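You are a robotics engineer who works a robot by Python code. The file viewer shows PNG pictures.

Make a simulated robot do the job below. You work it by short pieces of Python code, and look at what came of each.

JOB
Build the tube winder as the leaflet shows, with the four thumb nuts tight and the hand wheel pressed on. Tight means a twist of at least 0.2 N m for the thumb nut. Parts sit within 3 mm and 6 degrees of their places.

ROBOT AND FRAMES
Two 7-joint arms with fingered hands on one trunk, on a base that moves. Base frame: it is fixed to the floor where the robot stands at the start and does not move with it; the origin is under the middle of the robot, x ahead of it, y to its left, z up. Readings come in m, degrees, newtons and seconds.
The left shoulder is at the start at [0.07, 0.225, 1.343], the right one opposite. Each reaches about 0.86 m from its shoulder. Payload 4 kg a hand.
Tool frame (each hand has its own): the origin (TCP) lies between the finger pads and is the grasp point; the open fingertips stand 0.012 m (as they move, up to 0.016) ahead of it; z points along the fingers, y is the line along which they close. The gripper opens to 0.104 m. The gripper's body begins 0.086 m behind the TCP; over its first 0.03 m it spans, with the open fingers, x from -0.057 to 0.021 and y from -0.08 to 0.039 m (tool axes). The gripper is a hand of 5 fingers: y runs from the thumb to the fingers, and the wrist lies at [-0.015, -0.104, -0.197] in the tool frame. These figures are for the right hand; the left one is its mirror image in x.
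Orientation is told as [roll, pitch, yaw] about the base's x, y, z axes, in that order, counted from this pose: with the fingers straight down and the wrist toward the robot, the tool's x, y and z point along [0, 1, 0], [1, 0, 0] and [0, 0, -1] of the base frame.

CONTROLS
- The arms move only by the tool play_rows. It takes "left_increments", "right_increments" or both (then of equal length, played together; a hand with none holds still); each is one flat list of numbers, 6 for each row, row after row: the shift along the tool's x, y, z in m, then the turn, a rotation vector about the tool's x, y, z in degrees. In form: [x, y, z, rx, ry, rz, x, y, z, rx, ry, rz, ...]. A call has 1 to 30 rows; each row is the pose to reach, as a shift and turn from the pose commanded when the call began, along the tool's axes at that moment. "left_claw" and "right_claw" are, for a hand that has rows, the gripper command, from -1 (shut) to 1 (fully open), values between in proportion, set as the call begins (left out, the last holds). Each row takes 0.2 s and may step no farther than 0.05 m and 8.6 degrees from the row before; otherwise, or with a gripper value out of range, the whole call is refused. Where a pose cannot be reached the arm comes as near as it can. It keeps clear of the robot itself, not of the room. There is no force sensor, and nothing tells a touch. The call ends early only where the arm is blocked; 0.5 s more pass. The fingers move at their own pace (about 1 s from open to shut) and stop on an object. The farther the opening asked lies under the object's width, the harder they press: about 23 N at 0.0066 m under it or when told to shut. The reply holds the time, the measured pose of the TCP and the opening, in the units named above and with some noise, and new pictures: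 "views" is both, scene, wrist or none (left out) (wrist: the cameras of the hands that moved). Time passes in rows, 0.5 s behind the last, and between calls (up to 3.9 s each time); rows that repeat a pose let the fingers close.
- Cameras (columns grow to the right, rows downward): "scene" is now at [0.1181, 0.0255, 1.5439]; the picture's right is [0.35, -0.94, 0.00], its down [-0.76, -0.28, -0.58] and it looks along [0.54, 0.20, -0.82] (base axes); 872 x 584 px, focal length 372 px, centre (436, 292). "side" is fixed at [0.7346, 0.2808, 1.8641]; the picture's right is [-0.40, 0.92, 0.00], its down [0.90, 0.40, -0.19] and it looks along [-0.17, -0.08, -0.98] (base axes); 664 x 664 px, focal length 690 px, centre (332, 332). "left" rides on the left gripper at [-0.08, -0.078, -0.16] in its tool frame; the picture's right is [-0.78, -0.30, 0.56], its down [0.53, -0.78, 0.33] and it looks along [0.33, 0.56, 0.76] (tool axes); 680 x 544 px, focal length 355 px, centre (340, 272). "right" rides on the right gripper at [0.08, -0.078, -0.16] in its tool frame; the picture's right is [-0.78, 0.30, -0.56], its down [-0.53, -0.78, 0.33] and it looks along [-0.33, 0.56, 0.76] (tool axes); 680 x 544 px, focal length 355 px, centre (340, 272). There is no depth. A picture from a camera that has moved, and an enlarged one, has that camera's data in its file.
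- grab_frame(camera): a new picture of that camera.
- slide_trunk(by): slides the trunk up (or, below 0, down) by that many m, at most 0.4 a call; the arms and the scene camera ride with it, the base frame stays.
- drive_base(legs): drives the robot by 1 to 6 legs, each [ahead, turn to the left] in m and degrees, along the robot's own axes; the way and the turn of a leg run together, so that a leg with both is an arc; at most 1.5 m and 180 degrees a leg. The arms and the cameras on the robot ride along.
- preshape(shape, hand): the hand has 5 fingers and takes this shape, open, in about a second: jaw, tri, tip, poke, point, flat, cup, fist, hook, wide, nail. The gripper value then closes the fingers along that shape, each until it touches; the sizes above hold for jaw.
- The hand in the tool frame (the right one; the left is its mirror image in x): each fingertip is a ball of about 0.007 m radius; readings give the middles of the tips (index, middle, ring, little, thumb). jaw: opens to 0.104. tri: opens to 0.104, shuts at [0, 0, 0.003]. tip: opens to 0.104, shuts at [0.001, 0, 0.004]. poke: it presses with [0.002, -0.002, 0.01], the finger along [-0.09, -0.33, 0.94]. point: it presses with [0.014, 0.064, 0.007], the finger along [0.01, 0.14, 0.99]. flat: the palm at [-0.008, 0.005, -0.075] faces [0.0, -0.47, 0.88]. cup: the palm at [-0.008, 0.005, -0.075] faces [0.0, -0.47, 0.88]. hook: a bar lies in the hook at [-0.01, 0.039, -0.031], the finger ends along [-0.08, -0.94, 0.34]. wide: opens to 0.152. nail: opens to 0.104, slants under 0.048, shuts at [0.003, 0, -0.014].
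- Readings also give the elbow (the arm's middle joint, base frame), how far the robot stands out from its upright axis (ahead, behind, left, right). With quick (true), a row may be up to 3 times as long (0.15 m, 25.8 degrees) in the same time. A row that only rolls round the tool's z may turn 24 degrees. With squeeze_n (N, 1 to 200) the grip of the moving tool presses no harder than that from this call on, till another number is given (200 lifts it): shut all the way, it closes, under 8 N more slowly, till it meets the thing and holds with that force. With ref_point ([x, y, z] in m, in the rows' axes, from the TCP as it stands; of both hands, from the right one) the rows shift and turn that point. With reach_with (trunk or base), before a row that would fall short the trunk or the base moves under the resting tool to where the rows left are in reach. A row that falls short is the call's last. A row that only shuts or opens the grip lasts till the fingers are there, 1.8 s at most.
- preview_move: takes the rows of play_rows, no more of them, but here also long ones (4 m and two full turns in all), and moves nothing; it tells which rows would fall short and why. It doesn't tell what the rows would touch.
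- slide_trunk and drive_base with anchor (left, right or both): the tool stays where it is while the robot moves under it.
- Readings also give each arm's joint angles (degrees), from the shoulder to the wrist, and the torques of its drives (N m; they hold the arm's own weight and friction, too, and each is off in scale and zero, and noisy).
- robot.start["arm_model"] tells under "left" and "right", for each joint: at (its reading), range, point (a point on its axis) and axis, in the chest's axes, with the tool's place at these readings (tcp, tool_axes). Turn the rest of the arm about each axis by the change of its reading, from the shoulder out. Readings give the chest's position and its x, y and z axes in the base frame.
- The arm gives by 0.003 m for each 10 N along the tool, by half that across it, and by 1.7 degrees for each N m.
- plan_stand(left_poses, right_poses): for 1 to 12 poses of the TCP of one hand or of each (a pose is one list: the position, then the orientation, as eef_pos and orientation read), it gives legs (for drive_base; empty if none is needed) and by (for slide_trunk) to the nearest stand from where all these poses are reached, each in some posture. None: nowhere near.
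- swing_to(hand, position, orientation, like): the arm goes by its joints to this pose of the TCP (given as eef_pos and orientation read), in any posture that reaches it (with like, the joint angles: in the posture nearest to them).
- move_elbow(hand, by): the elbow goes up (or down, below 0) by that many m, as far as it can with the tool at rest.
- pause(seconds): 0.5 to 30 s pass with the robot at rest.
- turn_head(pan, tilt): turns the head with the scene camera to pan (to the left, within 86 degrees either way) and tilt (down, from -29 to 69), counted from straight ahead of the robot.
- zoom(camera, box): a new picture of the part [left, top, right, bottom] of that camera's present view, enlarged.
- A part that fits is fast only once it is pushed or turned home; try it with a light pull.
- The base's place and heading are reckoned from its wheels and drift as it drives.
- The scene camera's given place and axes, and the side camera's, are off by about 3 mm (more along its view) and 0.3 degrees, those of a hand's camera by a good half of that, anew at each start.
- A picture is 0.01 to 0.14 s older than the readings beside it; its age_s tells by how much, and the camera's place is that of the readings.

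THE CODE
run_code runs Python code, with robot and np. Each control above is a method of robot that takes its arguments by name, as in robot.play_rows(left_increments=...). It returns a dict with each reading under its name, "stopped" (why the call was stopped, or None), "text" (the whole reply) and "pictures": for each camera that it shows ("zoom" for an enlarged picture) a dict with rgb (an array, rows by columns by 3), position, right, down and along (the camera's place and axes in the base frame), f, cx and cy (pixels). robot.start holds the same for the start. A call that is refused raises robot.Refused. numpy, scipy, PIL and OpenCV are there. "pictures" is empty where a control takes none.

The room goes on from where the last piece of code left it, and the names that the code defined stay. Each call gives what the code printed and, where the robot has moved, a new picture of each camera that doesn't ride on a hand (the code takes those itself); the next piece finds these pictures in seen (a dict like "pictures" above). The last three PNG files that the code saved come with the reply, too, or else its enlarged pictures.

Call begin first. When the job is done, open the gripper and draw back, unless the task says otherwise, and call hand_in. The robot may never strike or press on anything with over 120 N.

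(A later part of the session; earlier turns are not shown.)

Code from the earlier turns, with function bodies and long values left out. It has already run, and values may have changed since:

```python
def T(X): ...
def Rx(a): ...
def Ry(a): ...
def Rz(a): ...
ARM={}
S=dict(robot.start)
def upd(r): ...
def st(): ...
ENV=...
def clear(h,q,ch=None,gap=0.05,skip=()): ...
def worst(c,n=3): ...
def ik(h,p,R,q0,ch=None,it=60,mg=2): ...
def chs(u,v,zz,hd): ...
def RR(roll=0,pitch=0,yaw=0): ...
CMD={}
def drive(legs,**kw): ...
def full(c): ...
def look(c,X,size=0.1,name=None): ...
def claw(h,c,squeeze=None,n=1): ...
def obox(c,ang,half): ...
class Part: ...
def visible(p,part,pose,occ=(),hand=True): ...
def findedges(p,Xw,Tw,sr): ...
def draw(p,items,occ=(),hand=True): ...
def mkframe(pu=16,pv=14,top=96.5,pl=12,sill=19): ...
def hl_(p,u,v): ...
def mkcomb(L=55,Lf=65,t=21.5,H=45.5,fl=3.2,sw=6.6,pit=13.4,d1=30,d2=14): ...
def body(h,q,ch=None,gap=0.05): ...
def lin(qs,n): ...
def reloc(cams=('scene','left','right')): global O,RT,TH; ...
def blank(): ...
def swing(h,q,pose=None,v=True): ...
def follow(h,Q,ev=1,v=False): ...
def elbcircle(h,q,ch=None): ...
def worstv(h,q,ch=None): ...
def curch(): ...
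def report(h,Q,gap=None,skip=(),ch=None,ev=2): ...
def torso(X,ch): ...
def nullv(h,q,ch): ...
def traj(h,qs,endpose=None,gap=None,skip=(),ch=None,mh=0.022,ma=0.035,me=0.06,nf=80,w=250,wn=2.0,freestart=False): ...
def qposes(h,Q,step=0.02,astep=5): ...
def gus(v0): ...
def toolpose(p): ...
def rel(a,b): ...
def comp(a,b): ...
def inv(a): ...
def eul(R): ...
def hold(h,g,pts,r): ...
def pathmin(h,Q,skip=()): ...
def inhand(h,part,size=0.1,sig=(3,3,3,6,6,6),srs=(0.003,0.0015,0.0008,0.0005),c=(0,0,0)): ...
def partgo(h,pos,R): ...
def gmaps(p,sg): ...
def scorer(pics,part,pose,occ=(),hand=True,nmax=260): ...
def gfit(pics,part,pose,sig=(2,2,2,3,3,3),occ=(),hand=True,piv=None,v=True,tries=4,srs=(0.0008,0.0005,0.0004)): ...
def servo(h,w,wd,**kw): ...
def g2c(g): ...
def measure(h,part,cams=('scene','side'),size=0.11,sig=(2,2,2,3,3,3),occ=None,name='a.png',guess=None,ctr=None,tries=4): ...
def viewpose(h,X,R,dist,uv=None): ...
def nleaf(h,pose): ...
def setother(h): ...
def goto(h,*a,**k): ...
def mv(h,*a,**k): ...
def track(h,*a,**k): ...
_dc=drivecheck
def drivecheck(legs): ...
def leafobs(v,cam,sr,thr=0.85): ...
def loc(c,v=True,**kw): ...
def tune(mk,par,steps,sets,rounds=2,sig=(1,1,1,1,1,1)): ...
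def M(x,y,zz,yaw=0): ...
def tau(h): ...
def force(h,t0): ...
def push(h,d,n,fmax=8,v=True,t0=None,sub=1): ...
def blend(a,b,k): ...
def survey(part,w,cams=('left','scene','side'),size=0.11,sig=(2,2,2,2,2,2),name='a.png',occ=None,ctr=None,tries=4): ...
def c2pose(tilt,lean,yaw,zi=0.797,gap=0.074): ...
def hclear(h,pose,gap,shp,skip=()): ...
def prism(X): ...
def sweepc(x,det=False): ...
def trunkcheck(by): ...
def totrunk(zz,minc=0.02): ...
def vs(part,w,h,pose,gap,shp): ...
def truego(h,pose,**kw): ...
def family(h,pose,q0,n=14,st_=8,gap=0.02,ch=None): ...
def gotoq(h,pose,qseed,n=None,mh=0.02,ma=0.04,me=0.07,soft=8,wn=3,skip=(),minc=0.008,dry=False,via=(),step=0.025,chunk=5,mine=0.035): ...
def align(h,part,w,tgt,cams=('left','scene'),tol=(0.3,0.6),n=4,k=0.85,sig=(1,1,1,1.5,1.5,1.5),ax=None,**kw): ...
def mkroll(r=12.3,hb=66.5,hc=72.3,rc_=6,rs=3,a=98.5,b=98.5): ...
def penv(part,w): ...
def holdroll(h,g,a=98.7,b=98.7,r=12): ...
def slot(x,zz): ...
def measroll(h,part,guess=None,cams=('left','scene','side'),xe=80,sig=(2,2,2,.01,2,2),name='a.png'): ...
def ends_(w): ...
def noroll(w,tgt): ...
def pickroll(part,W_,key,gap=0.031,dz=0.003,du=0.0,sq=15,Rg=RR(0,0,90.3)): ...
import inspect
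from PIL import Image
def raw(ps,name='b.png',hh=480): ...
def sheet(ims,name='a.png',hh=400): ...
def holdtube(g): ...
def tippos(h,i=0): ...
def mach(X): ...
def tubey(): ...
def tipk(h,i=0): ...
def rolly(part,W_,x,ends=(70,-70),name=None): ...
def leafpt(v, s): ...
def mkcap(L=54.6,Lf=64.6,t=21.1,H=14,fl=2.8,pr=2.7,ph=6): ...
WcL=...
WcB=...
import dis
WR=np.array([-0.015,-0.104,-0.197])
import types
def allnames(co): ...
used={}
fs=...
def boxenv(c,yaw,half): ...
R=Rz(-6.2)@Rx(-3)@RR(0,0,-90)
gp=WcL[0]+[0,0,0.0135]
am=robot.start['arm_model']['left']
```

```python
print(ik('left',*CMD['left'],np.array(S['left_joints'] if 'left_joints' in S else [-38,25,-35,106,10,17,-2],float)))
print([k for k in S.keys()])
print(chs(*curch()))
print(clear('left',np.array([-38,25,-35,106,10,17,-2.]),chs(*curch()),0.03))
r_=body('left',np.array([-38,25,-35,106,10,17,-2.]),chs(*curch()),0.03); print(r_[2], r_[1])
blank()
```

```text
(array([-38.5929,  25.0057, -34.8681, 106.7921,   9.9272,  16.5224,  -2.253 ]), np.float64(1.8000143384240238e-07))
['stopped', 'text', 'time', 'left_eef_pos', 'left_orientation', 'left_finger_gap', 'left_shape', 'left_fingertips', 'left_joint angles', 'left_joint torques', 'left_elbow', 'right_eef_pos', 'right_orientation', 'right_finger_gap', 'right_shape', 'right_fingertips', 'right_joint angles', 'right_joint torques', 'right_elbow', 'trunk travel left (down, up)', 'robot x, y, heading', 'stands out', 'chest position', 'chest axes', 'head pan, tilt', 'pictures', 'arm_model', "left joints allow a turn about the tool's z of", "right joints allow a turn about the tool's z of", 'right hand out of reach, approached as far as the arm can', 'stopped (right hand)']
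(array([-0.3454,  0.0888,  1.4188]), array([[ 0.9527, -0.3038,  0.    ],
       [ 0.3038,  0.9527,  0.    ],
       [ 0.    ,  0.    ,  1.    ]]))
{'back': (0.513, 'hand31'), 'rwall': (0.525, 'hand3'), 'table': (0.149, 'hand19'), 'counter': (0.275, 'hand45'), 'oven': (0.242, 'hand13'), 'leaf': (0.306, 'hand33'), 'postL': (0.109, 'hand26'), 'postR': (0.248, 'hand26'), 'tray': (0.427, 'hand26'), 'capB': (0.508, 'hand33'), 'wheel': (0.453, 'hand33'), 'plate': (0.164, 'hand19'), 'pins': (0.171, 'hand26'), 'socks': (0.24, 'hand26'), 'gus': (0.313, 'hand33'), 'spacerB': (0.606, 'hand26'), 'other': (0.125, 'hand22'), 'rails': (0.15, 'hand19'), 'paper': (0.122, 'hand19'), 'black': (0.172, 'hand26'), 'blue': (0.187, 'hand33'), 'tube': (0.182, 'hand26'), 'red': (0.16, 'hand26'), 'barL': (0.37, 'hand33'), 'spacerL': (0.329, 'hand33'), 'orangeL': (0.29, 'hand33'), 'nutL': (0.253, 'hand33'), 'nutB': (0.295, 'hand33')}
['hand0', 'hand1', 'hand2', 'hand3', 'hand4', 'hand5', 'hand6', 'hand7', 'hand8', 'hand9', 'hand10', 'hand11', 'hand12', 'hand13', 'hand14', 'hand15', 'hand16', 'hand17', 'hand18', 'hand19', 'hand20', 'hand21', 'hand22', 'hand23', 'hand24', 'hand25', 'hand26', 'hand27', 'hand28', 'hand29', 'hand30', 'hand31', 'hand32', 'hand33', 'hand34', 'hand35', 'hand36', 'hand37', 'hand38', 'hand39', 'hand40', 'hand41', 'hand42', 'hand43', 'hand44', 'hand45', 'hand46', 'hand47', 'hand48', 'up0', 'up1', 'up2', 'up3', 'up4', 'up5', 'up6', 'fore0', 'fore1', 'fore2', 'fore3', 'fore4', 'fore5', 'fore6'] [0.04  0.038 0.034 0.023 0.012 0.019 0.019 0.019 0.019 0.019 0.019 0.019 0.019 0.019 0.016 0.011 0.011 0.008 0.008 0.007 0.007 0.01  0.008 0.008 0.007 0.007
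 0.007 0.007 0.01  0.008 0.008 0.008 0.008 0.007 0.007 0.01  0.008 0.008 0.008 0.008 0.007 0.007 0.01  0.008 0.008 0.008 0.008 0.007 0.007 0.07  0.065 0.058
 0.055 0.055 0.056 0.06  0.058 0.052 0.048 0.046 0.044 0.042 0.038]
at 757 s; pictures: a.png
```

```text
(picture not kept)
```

```python
import time
def qn(h): return np.array(S[h+'_joint angles'],float)
def armclear(h,q,ch,gap=0.03,skip=('other',)):
    X,r,n=body(h,q,ch,gap)[:3]; idx=[i for i,k in enumerate(n) if k[:2] in('up','fo')]
    X=X[idx];r=r[idx];out=[]
    for k,f in ENV.items():
        if k in skip: continue
        d=f(X)-r;i=int(np.argmin(d));out.append((round(float(d[i]),3),k,n[idx[i]]))
    d=torso(X[3:],ch)-r[3:];i=int(np.argmin(d));out.append((round(float(d[i]),3),'torso',n[idx[i+3]]))
    return min(out)
def jm(q,h='left'):
    rg=ARM[h]['rg'];return float(np.minimum(q-rg[:,0],rg[:,1]-q).min())
SEEDS=[[0,20,-20,90,0,-50,0],[20,15,-60,80,35,-50,-10],[-26,15,17,116,57,-88,-81],[20,40,20,90,40,-70,-60],[30,60,0,70,0,-60,0],[-20,20,-25,120,-25,-65,55],[10,30,-30,70,-40,-50,80],[40,20,0,60,30,-50,-90]]
def bestq(h,pose,st4=None,gap=0.03,skip=('other',),seeds_=SEEDS,all_=False):
    ch=chs(*(st4 or curch()));out=[]
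    for s in seeds_:
        q,e=ik(h,pose[0],pose[1],np.array(s,float),ch)
        if e>1e-3: continue
        c=armclear(h,q,ch,gap,skip);m=jm(q,h)
        out.append((min(c[0],0.06)*1000+min(m,20)*2,q.round(0),c,round(m)))
    out.sort(key=lambda o:-o[0])
    return out if all_ else (out[0] if out else None)
Rc=Rz(-6.2)@Rx(-3)@RR(0,0,-90); gpc=WcL[0]+[0,0,0.0135]
tasks={'capL':('left',(gpc,Rc)),'capLup':('left',(gpc+[-0.02,0.02,0.08],Rz(-6.2)@RR(0,0,-90))),'plL':('left',(M(0,84,92)[0],RR(0,0,-90))),'plLup':('left',(M(0,84,140)[0],RR(0,0,-90))),'plR':('left',(M(0,-84,92)[0],RR(0,0,-90)))}
t0=time.time()
for stn in [(-0.27,0.06,1.33,15),(-0.25,0.05,1.35,0),(-0.25,0.05,1.35,-15),(-0.22,0.04,1.38,0),(-0.22,0.04,1.38,15),(-0.28,0.06,1.35,-10)]:
    print(stn)
    for k,(h,p_) in tasks.items():
        b=bestq(h,p_,stn); print('   ',k,None if b is None else (b[1].astype(int).tolist(),b[2],b[3]))
print(time.time()-t0); blank()
```

```text
(-0.27, 0.06, 1.33, 15)
    capL ([43, -1, -18, 25, 52, -80, -114], (0.022, 'oven', 'fore6'), 22)
    capLup ([47, 23, -62, 61, 90, -74, -88], (0.039, 'oven', 'fore5'), 41)
    plL ([25, 25, -73, 109, 52, -61, -37], (0.073, 'torso', 'up3'), 35)
    plLup ([27, 25, -71, 117, 52, -67, -31], (0.076, 'torso', 'up3'), 27)
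    plR ([35, -1, -91, 91, 44, -55, -16], (0.024, 'torso', 'up3'), 22)
(-0.25, 0.05, 1.35, 0)
    capL ([21, 15, -7, 55, 56, -85, -106], (0.022, 'oven', 'fore5'), 30)
    capLup ([33, 47, -57, 79, 96, -63, -85], (0.039, 'oven', 'fore6'), 52)
    plL ([0, 34, -52, 118, 42, -60, -40], (0.073, 'torso', 'fore4'), 26)
    plLup ([-4, 30, -44, 126, 41, -71, -39], (0.061, 'torso', 'fore4'), 18)
    plR ([30, 13, -88, 101, 32, -53, -3], (0.049, 'torso', 'up3'), 36)
(-0.25, 0.05, 1.35, -15)
    capL ([4, 23, 9, 68, 62, -85, -104], (0.021, 'oven', 'fore5'), 30)
    capLup ([5, 61, -33, 89, 100, -56, -86], (0.039, 'oven', 'fore6'), 55)
    plL ([-25, 31, -27, 124, 38, -59, -44], (0.063, 'torso', 'fore5'), 20)
    plLup ([-16, 43, -38, 133, 37, -57, -27], (0.068, 'torso', 'fore5'), 11)
    plR ([23, 24, -81, 110, 23, -53, 7], (0.069, 'torso', 'up3'), 34)
(-0.22, 0.04, 1.38, 0)
    capL ([17, 15, -5, 54, 56, -82, -110], (0.022, 'oven', 'fore6'), 33)
    capLup ([23, 45, -46, 80, 90, -65, -88], (0.039, 'oven', 'fore6'), 50)
    plL ([-5, 36, -53, 116, 40, -53, -41], (0.067, 'torso', 'fore5'), 28)
    plLup ([10, 43, -68, 125, 38, -52, -24], (0.064, 'torso', 'fore5'), 19)
    plR ([26, 15, -91, 100, 27, -49, -1], (0.048, 'torso', 'up3'), 38)
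(-0.22, 0.04, 1.38, 15)
    capL ([35, 2, -17, 29, 52, -78, -118], (0.022, 'oven', 'fore6'), 25)
    capLup ([36, 26, -55, 65, 84, -73, -92], (0.039, 'oven', 'fore6'), 42)
    plL ([6, 27, -62, 109, 45, -61, -50], (0.066, 'torso', 'fore4'), 35)
    plLup ([19, 32, -74, 117, 47, -59, -35], (0.073, 'torso', 'fore4'), 27)
    plR ([31, 4, -98, 92, 37, -48, -12], (0.029, 'torso', 'up3'), 27)
(-0.28, 0.06, 1.35, -10)
    capL ([17, 20, 1, 57, 59, -84, -106], (0.021, 'oven', 'fore5'), 31)
    capLup ([19, 51, -38, 80, 94, -65, -85], (0.039, 'oven', 'fore6'), 50)
    plL ([-4, 38, -45, 119, 42, -55, -35], (0.088, 'oven', 'up6'), 25)
    plLup ([-4, 38, -42, 127, 42, -63, -31], (0.087, 'oven', 'up6'), 17)
    plR ([30, 19, -83, 103, 31, -51, 2], (0.064, 'torso', 'up3'), 41)
0.9991002082824707
at 757 s; pictures: a.png
```

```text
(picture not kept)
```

```python
fB=ENV.pop('capB')
res=[]
for lean in (20,25,30,35,40):
  for tilt in (-8,-4,0,4):
    for yaw in (-4,2,8):
      R=Rz(yaw)@Rx(tilt)@Ry(-lean)@RR(0,0,-90)
      # tips' middle at cap centre, 9 mm up
      c=WcB[0]+[0,0,0.0085+0.0445*abs(np.sin(np.radians(tilt)))]; gp=c-R@[0,0,0.0035]
      o=hclear('left',(gp,R),0.074,'tip',('other','table')); wv=worst(o,3)
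      res.append((wv[0][0],lean,tilt,yaw,wv))
res.sort(key=lambda r:-r[0])
for r in res[:10]: print(r)
_,lean,tilt,yaw,_=res[0]
R=Rz(2)@Ry(-30)@RR(0,0,-90); gp=WcB[0]+[0,0,0.0085]-R@[0,0,0.0035]; print(R[:,2],worst(hclear('left',(gp,R),0.074,'tip',('other','table')),5))
for stn in [(-0.25,0.05,1.25,-10),(-0.22,0.04,1.25,-10),(-0.2,0.03,1.25,-10),(-0.2,0.03,1.3,-10),(-0.2,0.03,1.25,0),(-0.2,0.03,1.25,-20),(-0.17,0.03,1.3,-10),(-0.17,0.03,1.35,-10)]:
    b=bestq('left',(gp,R),stn,0.074); print(stn,None if b is None else (b[1].astype(int).tolist(),b[2],b[3]))
ENV['capB']=fB
print(S['stands out'],S['trunk travel left (down, up)'])
blank()
```

```text
(0.0081, 35, -8, -4, [(0.0081, 'gus', 11), (0.0115, 'back', 45), (0.0297, 'leaf', 3)])
(0.0065, 30, -4, -4, [(0.0065, 'back', 45), (0.0069, 'gus', 11), (0.0238, 'leaf', 3)])
(0.0062, 30, -8, -4, [(0.0062, 'back', 45), (0.012, 'gus', 11), (0.0311, 'leaf', 3)])
(0.005, 30, -8, 2, [(0.005, 'back', 43), (0.0083, 'gus', 11), (0.0131, 'leaf', 3)])
(0.0049, 40, -8, -4, [(0.0049, 'gus', 21), (0.017, 'back', 45), (0.0285, 'leaf', 3)])
(0.004, 30, -4, 2, [(0.004, 'gus', 11), (0.0049, 'back', 43), (0.0061, 'leaf', 3)])
(0.003, 35, -8, 2, [(0.003, 'gus', 11), (0.0102, 'back', 43), (0.0109, 'leaf', 3)])
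(0.0029, 35, -4, -4, [(0.0029, 'gus', 11), (0.0119, 'back', 45), (0.0235, 'leaf', 3)])
(0.002, 30, 0, -4, [(0.002, 'gus', 11), (0.0068, 'back', 45), (0.0163, 'leaf', 3)])
(0.0019, 25, 4, -4, [(0.0019, 'back', 45), (0.0056, 'gus', 11), (0.0063, 'leaf', 3)])
[ 0.4997  0.0174 -0.866 ] [(-0.0014, 'leaf', 3), (0.0002, 'gus', 11), (0.0048, 'back', 43), (0.0434, 'wheel', 17), (0.1097, 'orangeL', 3)]
(-0.25, 0.05, 1.25, -10) ([18, 18, -9, 75, 53, -58, -94], (0.012, 'leaf', 'fore6'), 41)
(-0.22, 0.04, 1.25, -10) ([12, 19, -7, 83, 53, -59, -92], (0.012, 'leaf', 'fore6'), 42)
(-0.2, 0.03, 1.25, -10) ([8, 20, -6, 87, 53, -60, -92], (0.012, 'leaf', 'fore6'), 43)
(-0.2, 0.03, 1.3, -10) ([35, 47, -70, 78, 86, -18, -79], (0.012, 'leaf', 'fore6'), 66)
(-0.2, 0.03, 1.25, 0) ([18, 14, -16, 78, 52, -60, -94], (0.012, 'leaf', 'fore6'), 37)
(-0.2, 0.03, 1.25, -20) ([17, 62, -51, 94, 72, -19, -61], (0.012, 'leaf', 'fore6'), 50)
(-0.17, 0.03, 1.3, -10) ([31, 49, -69, 84, 74, -16, -68], (0.012, 'leaf', 'fore6'), 60)
(-0.17, 0.03, 1.35, -10) ([55, 43, -114, 73, 78, 8, -50], (0.012, 'leaf', 'fore6'), 33)
[0.355, 0.27, 0.429, 0.413] [-0.915, 0.025]
at 757 s; pictures: a.png
```

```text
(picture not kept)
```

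```python
fB=ENV.pop('capB')
res=[]
tipP=np.array([-0.002,0.0,0.003])
for lean in (0,10,20,30,40):
  for tilt in (0,-10,-20,-30,-40):
    for yaw in (-90,-70,-50,-30,-10):
      R=Rx(tilt)@Ry(-lean)@RR(0,0,yaw)
      wv=[]
      for dv in (0,0.04,0.08):
          c=WcB[0]+[0,0.018+dv,0.021]; gp=c-R@[-0.009,0.007,0.004]
          wv+=worst(hclear('left',(gp,R),0.0,'poke',('other','table')),2)
      wv.sort(); res.append((wv[0][0],lean,tilt,yaw,wv[:3]))
res.sort(key=lambda r:-r[0])
for r in res[:12]: print(r)
# ends pinch after sliding out
for dv in (0.04,0.06,0.08):
  for lean in (30,35,40,45):
    R=Rz(2)@Ry(-lean)@RR(0,0,-90); gp=WcB[0]+[0,dv,0.0085]-R@[0,0,0.0035]; print(dv,lean,worst(hclear('left',(gp,R),0.074,'tip',('other','table')),4))
ENV['capB']=fB
blank()
```

```text
(0.0088, 40, 0, -90, [(0.0088, 'back', 43), (0.0091, 'back', 43), (0.0094, 'back', 43)])
(-0.0017, 40, 0, -70, [(-0.0017, 'leaf', 3), (0.0064, 'back', 43), (0.0067, 'back', 43)])
(-0.0026, 30, 0, -90, [(-0.0026, 'back', 43), (-0.0023, 'back', 43), (-0.002, 'back', 43)])
(-0.0026, 40, -10, -70, [(-0.0026, 'oven', 0), (0.0054, 'wheel', 17), (0.0066, 'back', 43)])
(-0.0053, 30, 0, -70, [(-0.0053, 'back', 43), (-0.005, 'back', 43), (-0.0047, 'back', 43)])
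(-0.0055, 40, -10, -90, [(-0.0055, 'oven', 0), (0.0088, 'back', 43), (0.009, 'back', 43)])
(-0.0065, 30, -10, -70, [(-0.0065, 'oven', 0), (-0.0054, 'back', 43), (-0.0051, 'back', 43)])
(-0.0084, 30, -10, -90, [(-0.0084, 'oven', 0), (-0.0027, 'back', 43), (-0.0024, 'back', 43)])
(-0.0098, 30, -20, -30, [(-0.0098, 'wheel', 17), (-0.0089, 'leaf', 3), (-0.0036, 'leaf', 3)])
(-0.0105, 20, -20, -30, [(-0.0105, 'leaf', 3), (-0.0049, 'wheel', 17), (-0.0035, 'back', 43)])
(-0.0111, 30, 0, -30, [(-0.0111, 'leaf', 4), (-0.0094, 'leaf', 3), (-0.0013, 'wheel', 17)])
(-0.0117, 30, -20, -50, [(-0.0117, 'oven', 0), (-0.0088, 'leaf', 3), (-0.0042, 'wheel', 17)])
0.04 30 [(0.0045, 'back', 43), (0.0094, 'wheel', 17), (0.0303, 'gus', 22), (0.0386, 'leaf', 3)]
0.04 35 [(0.0079, 'wheel', 17), (0.0097, 'back', 43), (0.0275, 'gus', 22), (0.0376, 'leaf', 1)]
0.04 40 [(0.0065, 'wheel', 17), (0.015, 'back', 43), (0.0248, 'gus', 22), (0.0338, 'leaf', 1)]
0.04 45 [(0.0054, 'wheel', 17), (0.0203, 'back', 43), (0.0224, 'gus', 22), (0.031, 'leaf', 1)]
0.06 30 [(0.0044, 'back', 43), (0.0067, 'wheel', 17), (0.044, 'gus', 22), (0.0586, 'leaf', 3)]
0.06 35 [(0.0049, 'wheel', 17), (0.0096, 'back', 43), (0.0418, 'gus', 22), (0.0552, 'leaf', 1)]
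0.06 40 [(0.0031, 'wheel', 17), (0.0149, 'back', 43), (0.04, 'gus', 22), (0.0521, 'leaf', 1)]
0.06 45 [(0.0015, 'wheel', 17), (0.0202, 'back', 43), (0.0383, 'gus', 22), (0.0437, 'barL', 3)]
0.08 30 [(0.0042, 'back', 43), (0.0067, 'wheel', 17), (0.0503, 'oven', 0), (0.0608, 'gus', 22)]
0.08 35 [(0.0049, 'wheel', 17), (0.0094, 'back', 43), (0.0509, 'oven', 0), (0.0592, 'gus', 22)]
0.08 40 [(0.0031, 'wheel', 17), (0.0147, 'back', 43), (0.0514, 'oven', 0), (0.0561, 'barL', 3)]
0.08 45 [(0.0015, 'wheel', 17), (0.02, 'back', 43), (0.0405, 'barL', 3), (0.0519, 'oven', 0)]
at 757 s; pictures: a.png
```

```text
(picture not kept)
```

```python
def inchest(x,y,dz,R,stn=None):
    c,C=chs(*(stn or curch()));return c+C@[x,y,dz],C@R
for h,p_ in (('right',(0.36,-0.12,-0.37,RR(0,-25,15))),('left',(0.36,0.14,-0.37,RR(0,-25,-15)))):
    pose=inchest(*p_); print(h,pose[0]); 
    for stn in ((-0.24,0.03,1.42,-10),(-0.24,0.03,1.25,-10),(-0.24,0.03,1.42,-29)):
        print('  ',bestq(h,inchest(*p_,stn),stn)[1:])
CARRY={'right':(0.36,-0.12,-0.37,RR(0,-25,15)),'left':(0.36,0.14,-0.37,RR(0,-25,-15))}
goto('right',inchest(*CARRY['right']),dry=True)
goto('left',inchest(*CARRY['left']),dry=True)
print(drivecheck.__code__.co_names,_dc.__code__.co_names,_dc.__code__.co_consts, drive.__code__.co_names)
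blank()
```

```text
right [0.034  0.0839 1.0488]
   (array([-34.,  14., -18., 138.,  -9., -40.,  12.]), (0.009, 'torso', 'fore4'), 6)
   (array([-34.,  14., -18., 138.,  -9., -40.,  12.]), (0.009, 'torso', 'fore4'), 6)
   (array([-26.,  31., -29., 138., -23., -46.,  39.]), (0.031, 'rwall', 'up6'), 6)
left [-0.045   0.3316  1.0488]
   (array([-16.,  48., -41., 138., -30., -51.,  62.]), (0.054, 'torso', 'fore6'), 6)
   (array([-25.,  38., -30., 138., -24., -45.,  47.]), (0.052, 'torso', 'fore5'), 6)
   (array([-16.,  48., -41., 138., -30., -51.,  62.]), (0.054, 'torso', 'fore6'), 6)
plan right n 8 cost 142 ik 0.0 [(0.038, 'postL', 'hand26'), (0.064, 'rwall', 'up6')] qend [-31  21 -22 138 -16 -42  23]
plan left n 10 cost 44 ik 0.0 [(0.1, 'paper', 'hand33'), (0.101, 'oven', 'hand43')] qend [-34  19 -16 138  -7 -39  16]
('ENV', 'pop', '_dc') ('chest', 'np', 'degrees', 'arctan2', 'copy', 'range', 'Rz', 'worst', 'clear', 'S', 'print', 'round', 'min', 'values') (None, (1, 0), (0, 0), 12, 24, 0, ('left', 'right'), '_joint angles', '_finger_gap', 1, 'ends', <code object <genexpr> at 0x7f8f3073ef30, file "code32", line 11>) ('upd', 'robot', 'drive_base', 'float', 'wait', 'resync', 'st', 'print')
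at 757 s; pictures: a.png
```

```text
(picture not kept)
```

```python
for x,dz,pit in ((0.42,-0.42,-10),(0.40,-0.44,-20),(0.45,-0.40,-25),(0.36,-0.46,-10)):
  for h,sg in (('right',-1),('left',1)):
    p_=(x,sg*0.13,dz,RR(0,pit,-sg*15))
    print(x,dz,pit,h,[ (b[1].astype(int).tolist(),b[2]) if b else None for b in [bestq(h,inchest(*p_,stn),stn) for stn in (tuple(curch()),(-0.24,0.03,1.42,-29))]])
blank()
```

```text
0.42 -0.42 -10 right [([-10, 22, -24, 125, 1, -61, 20], (0.058, 'torso', 'up3')), ([-13, 14, -18, 125, 2, -61, 10], (0.037, 'torso', 'up3'))]
0.42 -0.42 -10 left [([-4, 32, -34, 125, 0, -61, 35], (0.084, 'torso', 'up3')), ([-4, 32, -34, 125, 0, -61, 35], (0.084, 'torso', 'up3'))]
0.4 -0.44 -20 right [([-18, 29, -29, 123, -15, -42, 36], (0.048, 'rwall', 'up6')), ([-23, 17, -19, 123, -6, -39, 16], (0.046, 'torso', 'up3'))]
0.4 -0.44 -20 left [([-18, 29, -29, 123, -15, -42, 36], (0.068, 'torso', 'fore4')), ([-18, 29, -29, 123, -15, -42, 36], (0.068, 'torso', 'fore4'))]
0.45 -0.4 -25 right [([-11, 28, -28, 123, -11, -43, 34], (0.061, 'rwall', 'up6')), ([-15, 19, -20, 123, -4, -41, 18], (0.051, 'torso', 'up3'))]
0.45 -0.4 -25 left [([-11, 28, -28, 123, -11, -42, 34], (0.074, 'torso', 'up3')), ([-11, 28, -28, 123, -11, -42, 34], (0.074, 'torso', 'up3'))]
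0.36 -0.46 -10 right [([-25, 18, -21, 125, -6, -50, 17], (0.038, 'torso', 'fore4')), ([-25, 18, -21, 125, -6, -50, 17], (0.038, 'torso', 'fore4'))]
0.36 -0.46 -10 left [([-16, 33, -34, 125, -11, -52, 38], (0.064, 'torso', 'fore5')), ([-16, 33, -34, 125, -11, -52, 38], (0.064, 'torso', 'fore5'))]
at 757 s; pictures: a.png
```

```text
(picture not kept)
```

```python
CARRY={'right':(0.44,-0.10,-0.40,RR(0,-25,15)),'left':(0.44,0.13,-0.40,RR(0,-25,-15))}
goto('left',inchest(*CARRY['left']))
goto('right',inchest(*CARRY['right']))
print(T(np.zeros(3)),S['robot x, y, heading'],curch())
def legsto(u,v,hd,back=0.0):
    c=curch();p=np.array(c[:2]);h0=c[3];L=[]
    if back: L.append([-back,0]);p=p-back*np.array([np.cos(np.radians(h0)),np.sin(np.radians(h0))])
    d=np.array([u,v])-p;a=np.degrees(np.arctan2(d[1],d[0]));n=np.linalg.norm(d)
    if abs(a)>90: a=(a+360)%360-180;n=-n
    L+=[[0,a-h0],[n,0],[0,hd-a]];return [[float(round(x,4)),float(round(y,2))] for x,y in L if abs(x)>1e-3 or abs(y)>0.3]
legs=legsto(-0.245,0.03,-8,back=0.1);print(legs)
print(drivecheck(legs))
```

```text
plan left n 10 cost 17 ik 0.0 [(0.072, 'oven', 'hand45'), (0.104, 'postL', 'hand26')] qend [-19  13 -15 124   0 -40   8]
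plan right n 8 cost 24 ik 0.0 [(0.053, 'postL', 'hand26'), (0.069, 'rwall', 'up6')] qend [ -9  26 -33 123 -17 -46  38]
[-0.5731 -0.0094  0.    ] [0.1806, 0.1692, 37.8] [np.float64(-0.34496826704165556), np.float64(0.0877220202687739), np.float64(1.4194999999999998), np.float64(17.68780269501168)]
[[-0.1, 0.0], [0.0, -25.66], [0.1971, 0.0]]
ends [-0.245   0.03    1.4195] -8.0 {'left': (0.054, 'leaf', 'hand33'), 'right': (-0.015, 'rwall', 'up6')}
-0.015
at 764 s; pictures: scene, side
```

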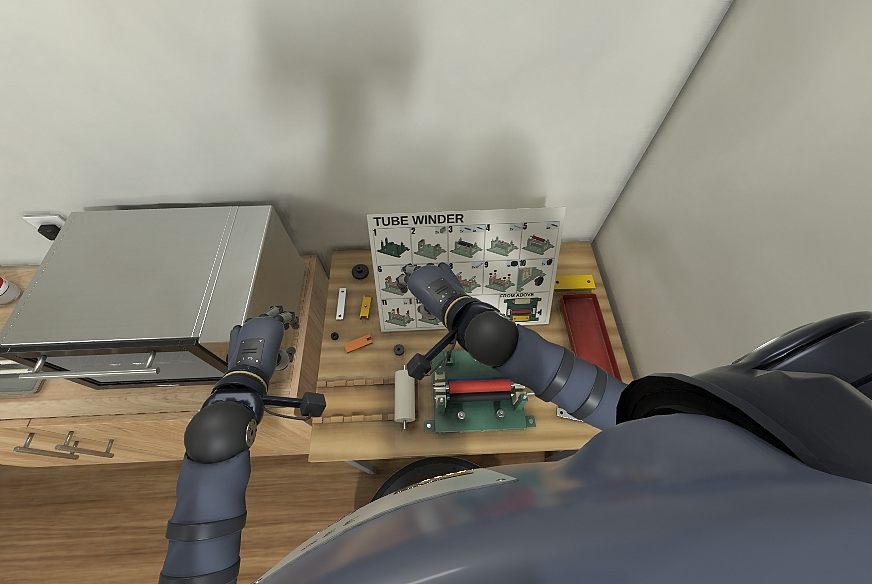

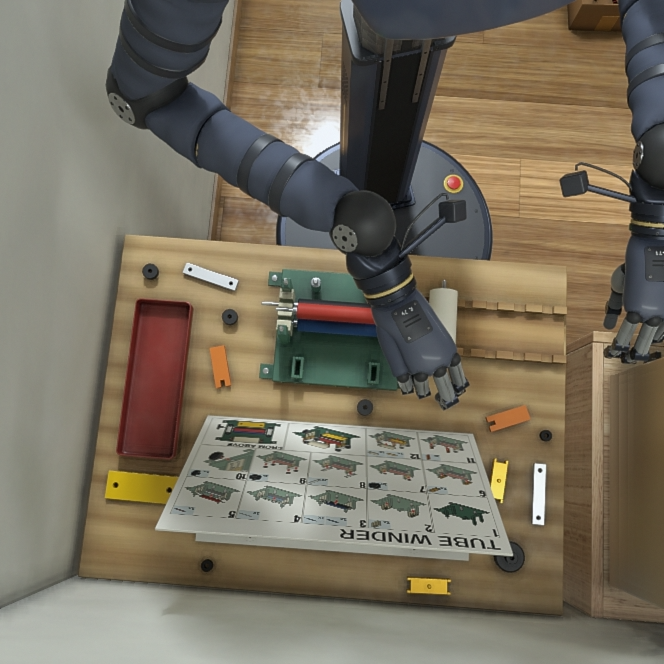

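```python
pose=inchest(0.44,-0.14,-0.40,RR(0,-25,10))
gotoq('right',pose,[-20,9,-10,124,0,-40,3])
st()
legs=legsto(-0.245,0.035,-8,back=0.08);print(legs)
print(drivecheck(legs))
```

```text
planq right n 8 cost 303 ik 0.0 [(0.056, 'postL', 'hand33'), (0.075, 'rwall', 'up6')] qend [-21   6 -12 125  -4 -41   6] want [-22   5 -11 125  -3 -41   4]
t 771.9 chest [-0.3459  0.0893  1.4201] head 17.69 stopped None
left [0.0343 0.3456 1.0183] [ -0.1 -24.9   2.9] gap 0.029 tri q [-19.5, 11.6, -14.4, 123.8, 0.6, -40.3, 6.0] elb [-0.451  0.356  1.108]
right [0.1164 0.0873 1.0184] [  0.3 -24.7  27.8] gap 0.033 tri q [-20.2, 11.6, -14.8, 124.4, -6.2, -40.8, 13.3] elb [-0.278 -0.189  1.109]
[[-0.08, 0.0], [0.0, -27.31], [0.1796, 0.0], [0.0, 1.62]]
ends [-0.245   0.035   1.4201] -8.0 {'left': (0.052, 'leaf', 'hand33'), 'right': (0.073, 'rwall', 'up6')}
0.052
at 772 s; pictures: scene, side
```

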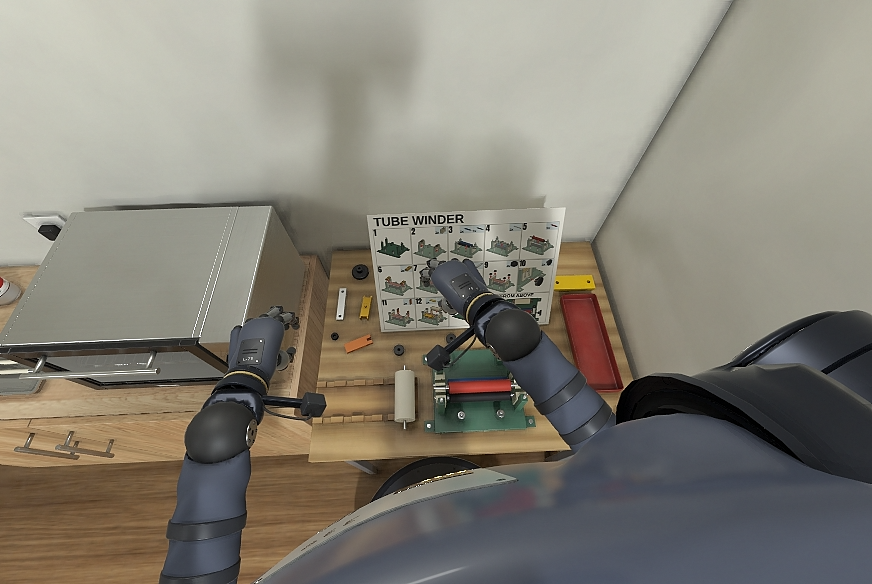

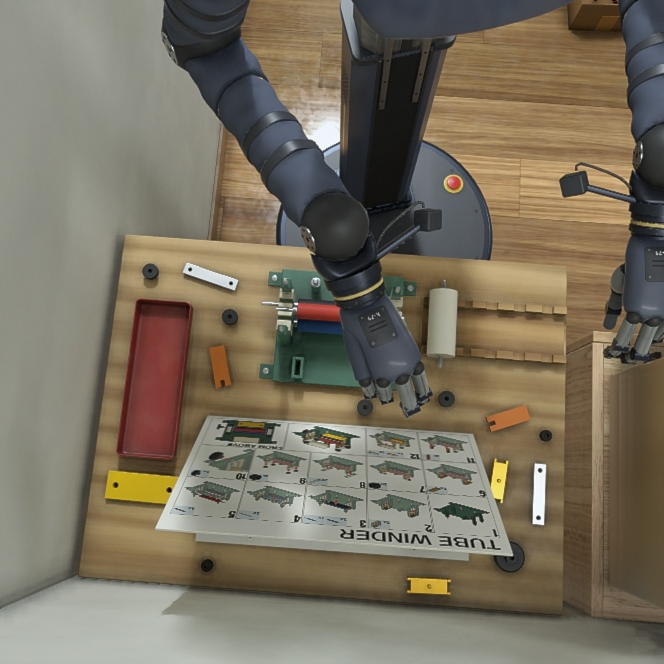

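```python
drive(legs)
def head(pan,tilt):
    r=robot.turn_head(pan=pan,tilt=tilt); upd(r); return r
head(12,62)
reloc()
st()
```

```text
t 778.4 chest [-0.2415  0.0361  1.4213] head -7.31 stopped None
left [0.209  0.108  1.0182] [  0.  -24.9 -22.4] gap 0.029 tri q [-19.4, 11.8, -14.5, 123.8, 0.8, -40.2, 5.9] elb [-0.225  0.322  1.11 ]
right [ 0.1761 -0.1597  1.0197] [  0.2 -24.9   2.8] gap 0.033 tri q [-20.1, 11.5, -14.8, 124.5, -6.3, -41.0, 13.2] elb [-0.301 -0.244  1.106]
drive stopped: None
scene 89 dp [-1.1 -2.2  0. ] dr [ 0.01 -0.   -0.34] 0.03
left 75 dp [-1.8 -4.3 -0.1] dr [ 0.13  0.08 -0.38] 0.04
right 56 dp [-4.3 -3.5 -0.7] dr [ 0.08 -0.03 -0.3 ] 0.03
reloc yaw -0.336 t [-1.9 -3.2  0. ]
t 779.8 chest [-0.2432  0.0343  1.4213] head -7.65 stopped None
left [0.2079 0.1036 1.0182] [  0.  -24.9 -22.7] gap 0.029 tri q [-19.4, 11.8, -14.5, 123.8, 0.8, -40.2, 5.9] elb [-0.225  0.32   1.11 ]
right [ 0.1732 -0.1639  1.0197] [  0.2 -24.9   2.5] gap 0.033 tri q [-20.1, 11.5, -14.8, 124.5, -6.3, -41.0, 13.2] elb [-0.305 -0.245  1.106]
at 780 s; pictures: scene, side, 2562_zoom.png, 2563_zoom.png, 2564_zoom.png
```

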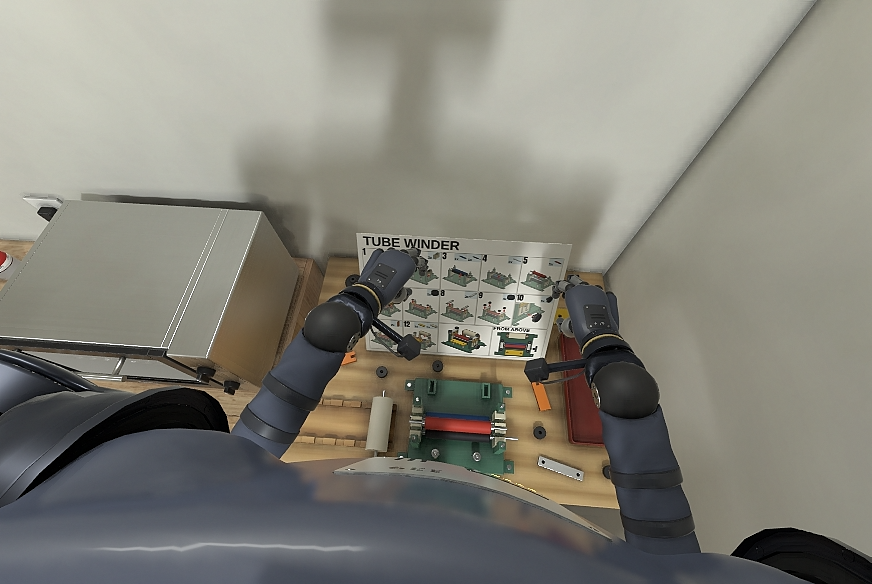

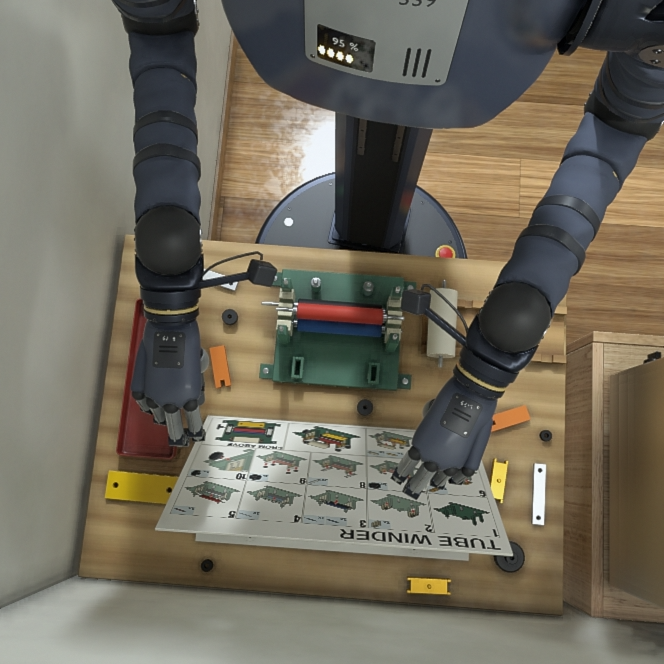

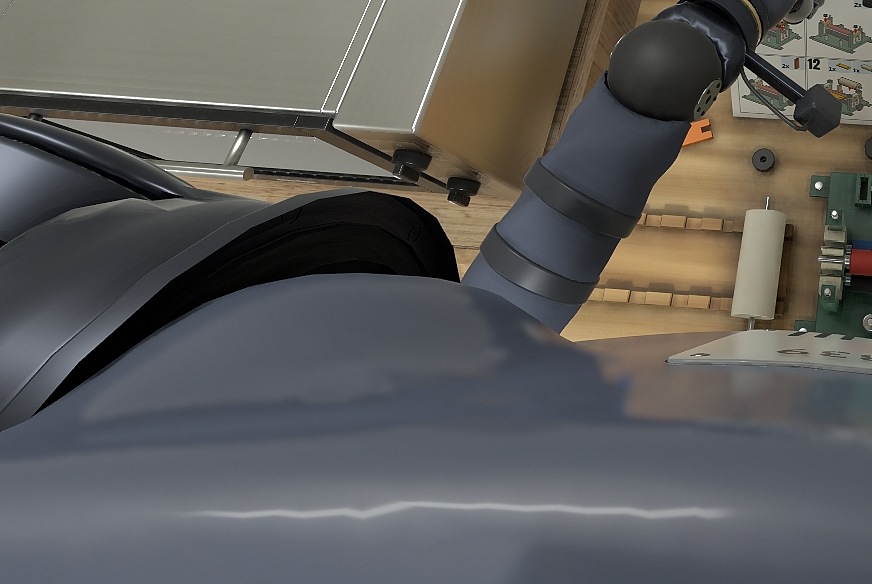

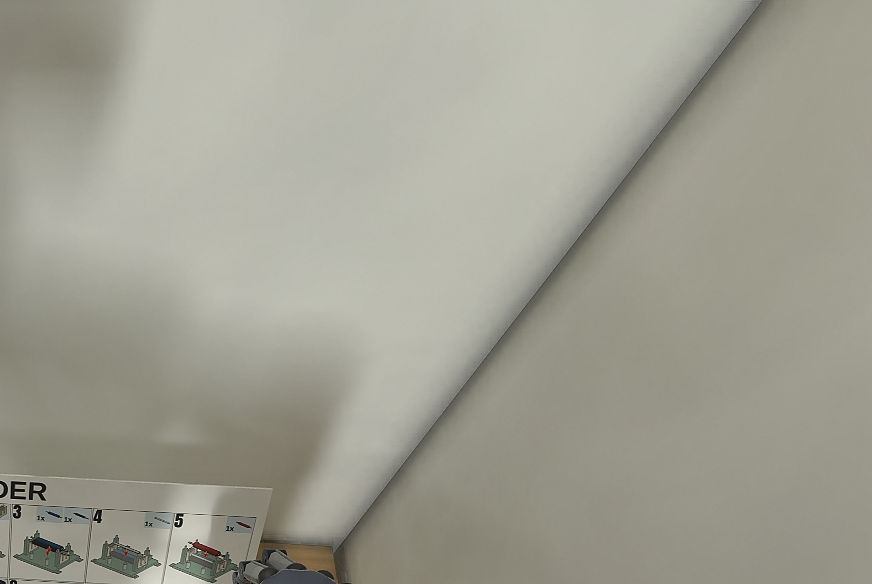

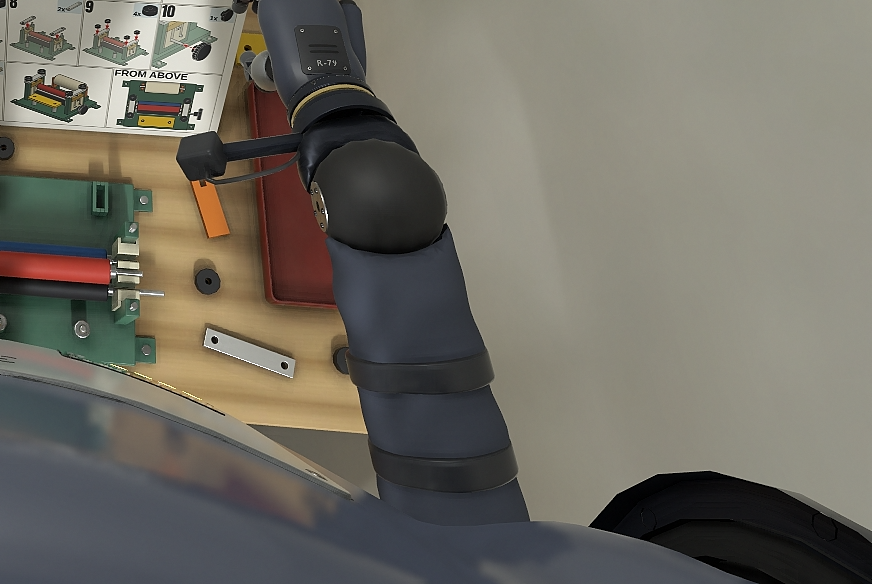

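```python
pose=(np.array([0.10,-0.20,1.04]),RR(0,-35,5))
b=bestq('right',pose);print(b)
gotoq('right',pose,[-30,9,-10,132,0,-30,5],dry=True)
print(trunkcheck(-0.07))
blank()
```

```text
(66.67458023724316, array([-40.,  19.,  -6., 131.,  -3., -17.,  14.]), (0.041, 'rwall', 'up6'), 13)
planq right n 8 cost 78 ik 0.0 [(0.051, 'rwall', 'up6'), (0.055, 'postR', 'hand19')] qend [-40  17  -5 131   3 -17   7] want [-40  17  -5 131   4 -17   6]
(0.018, 'leaf', 'hand33')
at 780 s; pictures: a.png
```

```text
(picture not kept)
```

```python
pose=(np.array([0.12,0.27,0.99]),Rz(-6.2)@RR(0,0,-90))
b=bestq('left',pose);print(b)
goto('left',pose)
print(trunkcheck(-0.08))
st();blank()
```

```text
(100.0, array([ -1.,  69., -30., 112.,  95., -56., -73.]), (0.152, 'torso', 'up3'), 32)
plan left n 24 cost 28 ik 0.0 [(0.056, 'leaf', 'hand33'), (0.06, 'gus', 'hand33')] qend [ -9  60 -15 112  89 -65 -73]
(0.048, 'leaf', 'hand33')
t 786.6 chest [-0.2431  0.0345  1.4213] head -7.65 stopped None
left [0.121  0.2713 0.9904] [  0.2   0.  -96.2] gap 0.029 tri q [-8.7, 61.1, -16.0, 111.7, 89.3, -64.6, -73.0] elb [-0.111  0.53   1.257]
right [ 0.1733 -0.1637  1.0197] [  0.2 -24.9   2.5] gap 0.033 tri q [-20.1, 11.5, -14.8, 124.5, -6.3, -41.0, 13.2] elb [-0.305 -0.245  1.106]
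at 787 s; pictures: scene, side, a.png
```

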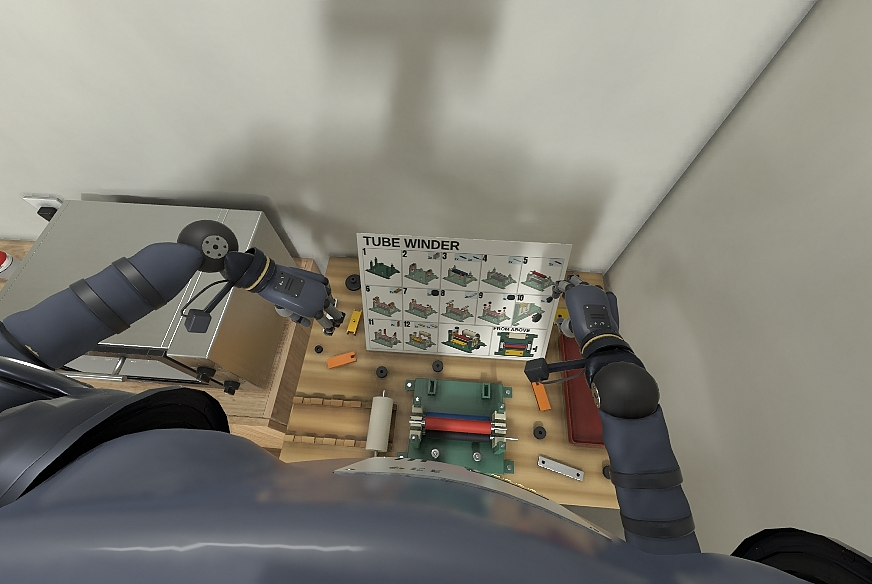

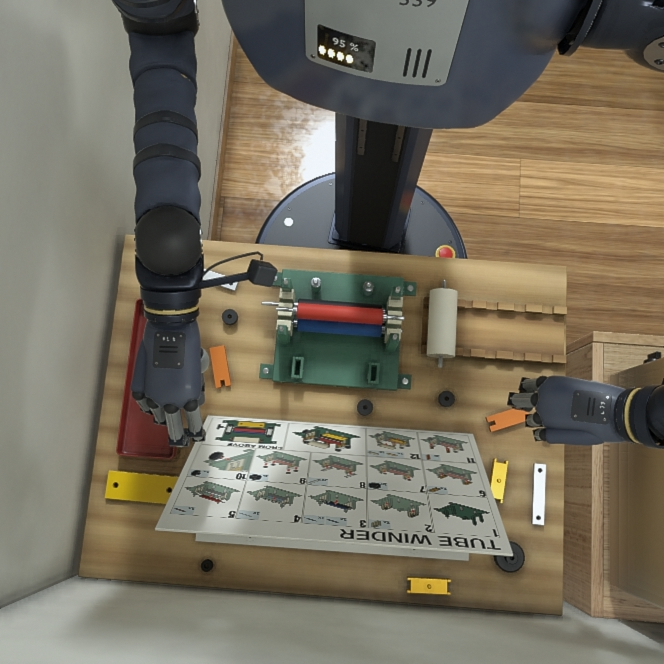

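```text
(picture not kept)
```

```python
totrunk(1.35); reloc(('scene',))
loc('left'); 
pts={'cap':WcL[0],'bar':[0.2365,0.336,0.762],'spacer':[0.145,0.340,0.763],'orange':[0.123,0.281,0.762],'wheel':[0.336,0.29,0.77],'nutL':[0.1,0.182,0.764]}
g=full('left')
V1={k:look('left',np.array(v),0.1 if k in('cap','bar','orange') else 0.06) for k,v in pts.items()}
sheet(list(V1.values()),'a.png')
Image.fromarray(g['rgb']).save('b.png')
```

```text
trunk by -0.071 (0.052, 'leaf', 'hand33')
t 789.5 chest [-0.244   0.0346  1.3501] head -7.65 stopped None
left [0.1202 0.2704 0.9175] [  0.1   0.  -96.2] gap 0.029 tri q [-8.9, 60.6, -15.5, 111.6, 89.0, -65.1, -73.0] elb [-0.116  0.531  1.184]
right [ 0.1737 -0.1643  0.9489] [  0.2 -24.9   2.5] gap 0.033 tri q [-20.1, 11.5, -14.8, 124.5, -6.4, -41.0, 13.3] elb [-0.308 -0.248  1.04 ]
trunk stopped: None
scene 112 dp [0.4 0.3 0.1] dr [ 0.01 -0.    0.01] 0.04
reloc yaw 0.008 t [0.4 0.3 0. ]
loc left n 67 edges 0 d [ 0.98 -0.85 -1.06 -0.06  0.16 -0.24]
at 790 s; pictures: scene, side, a.png, b.png
```

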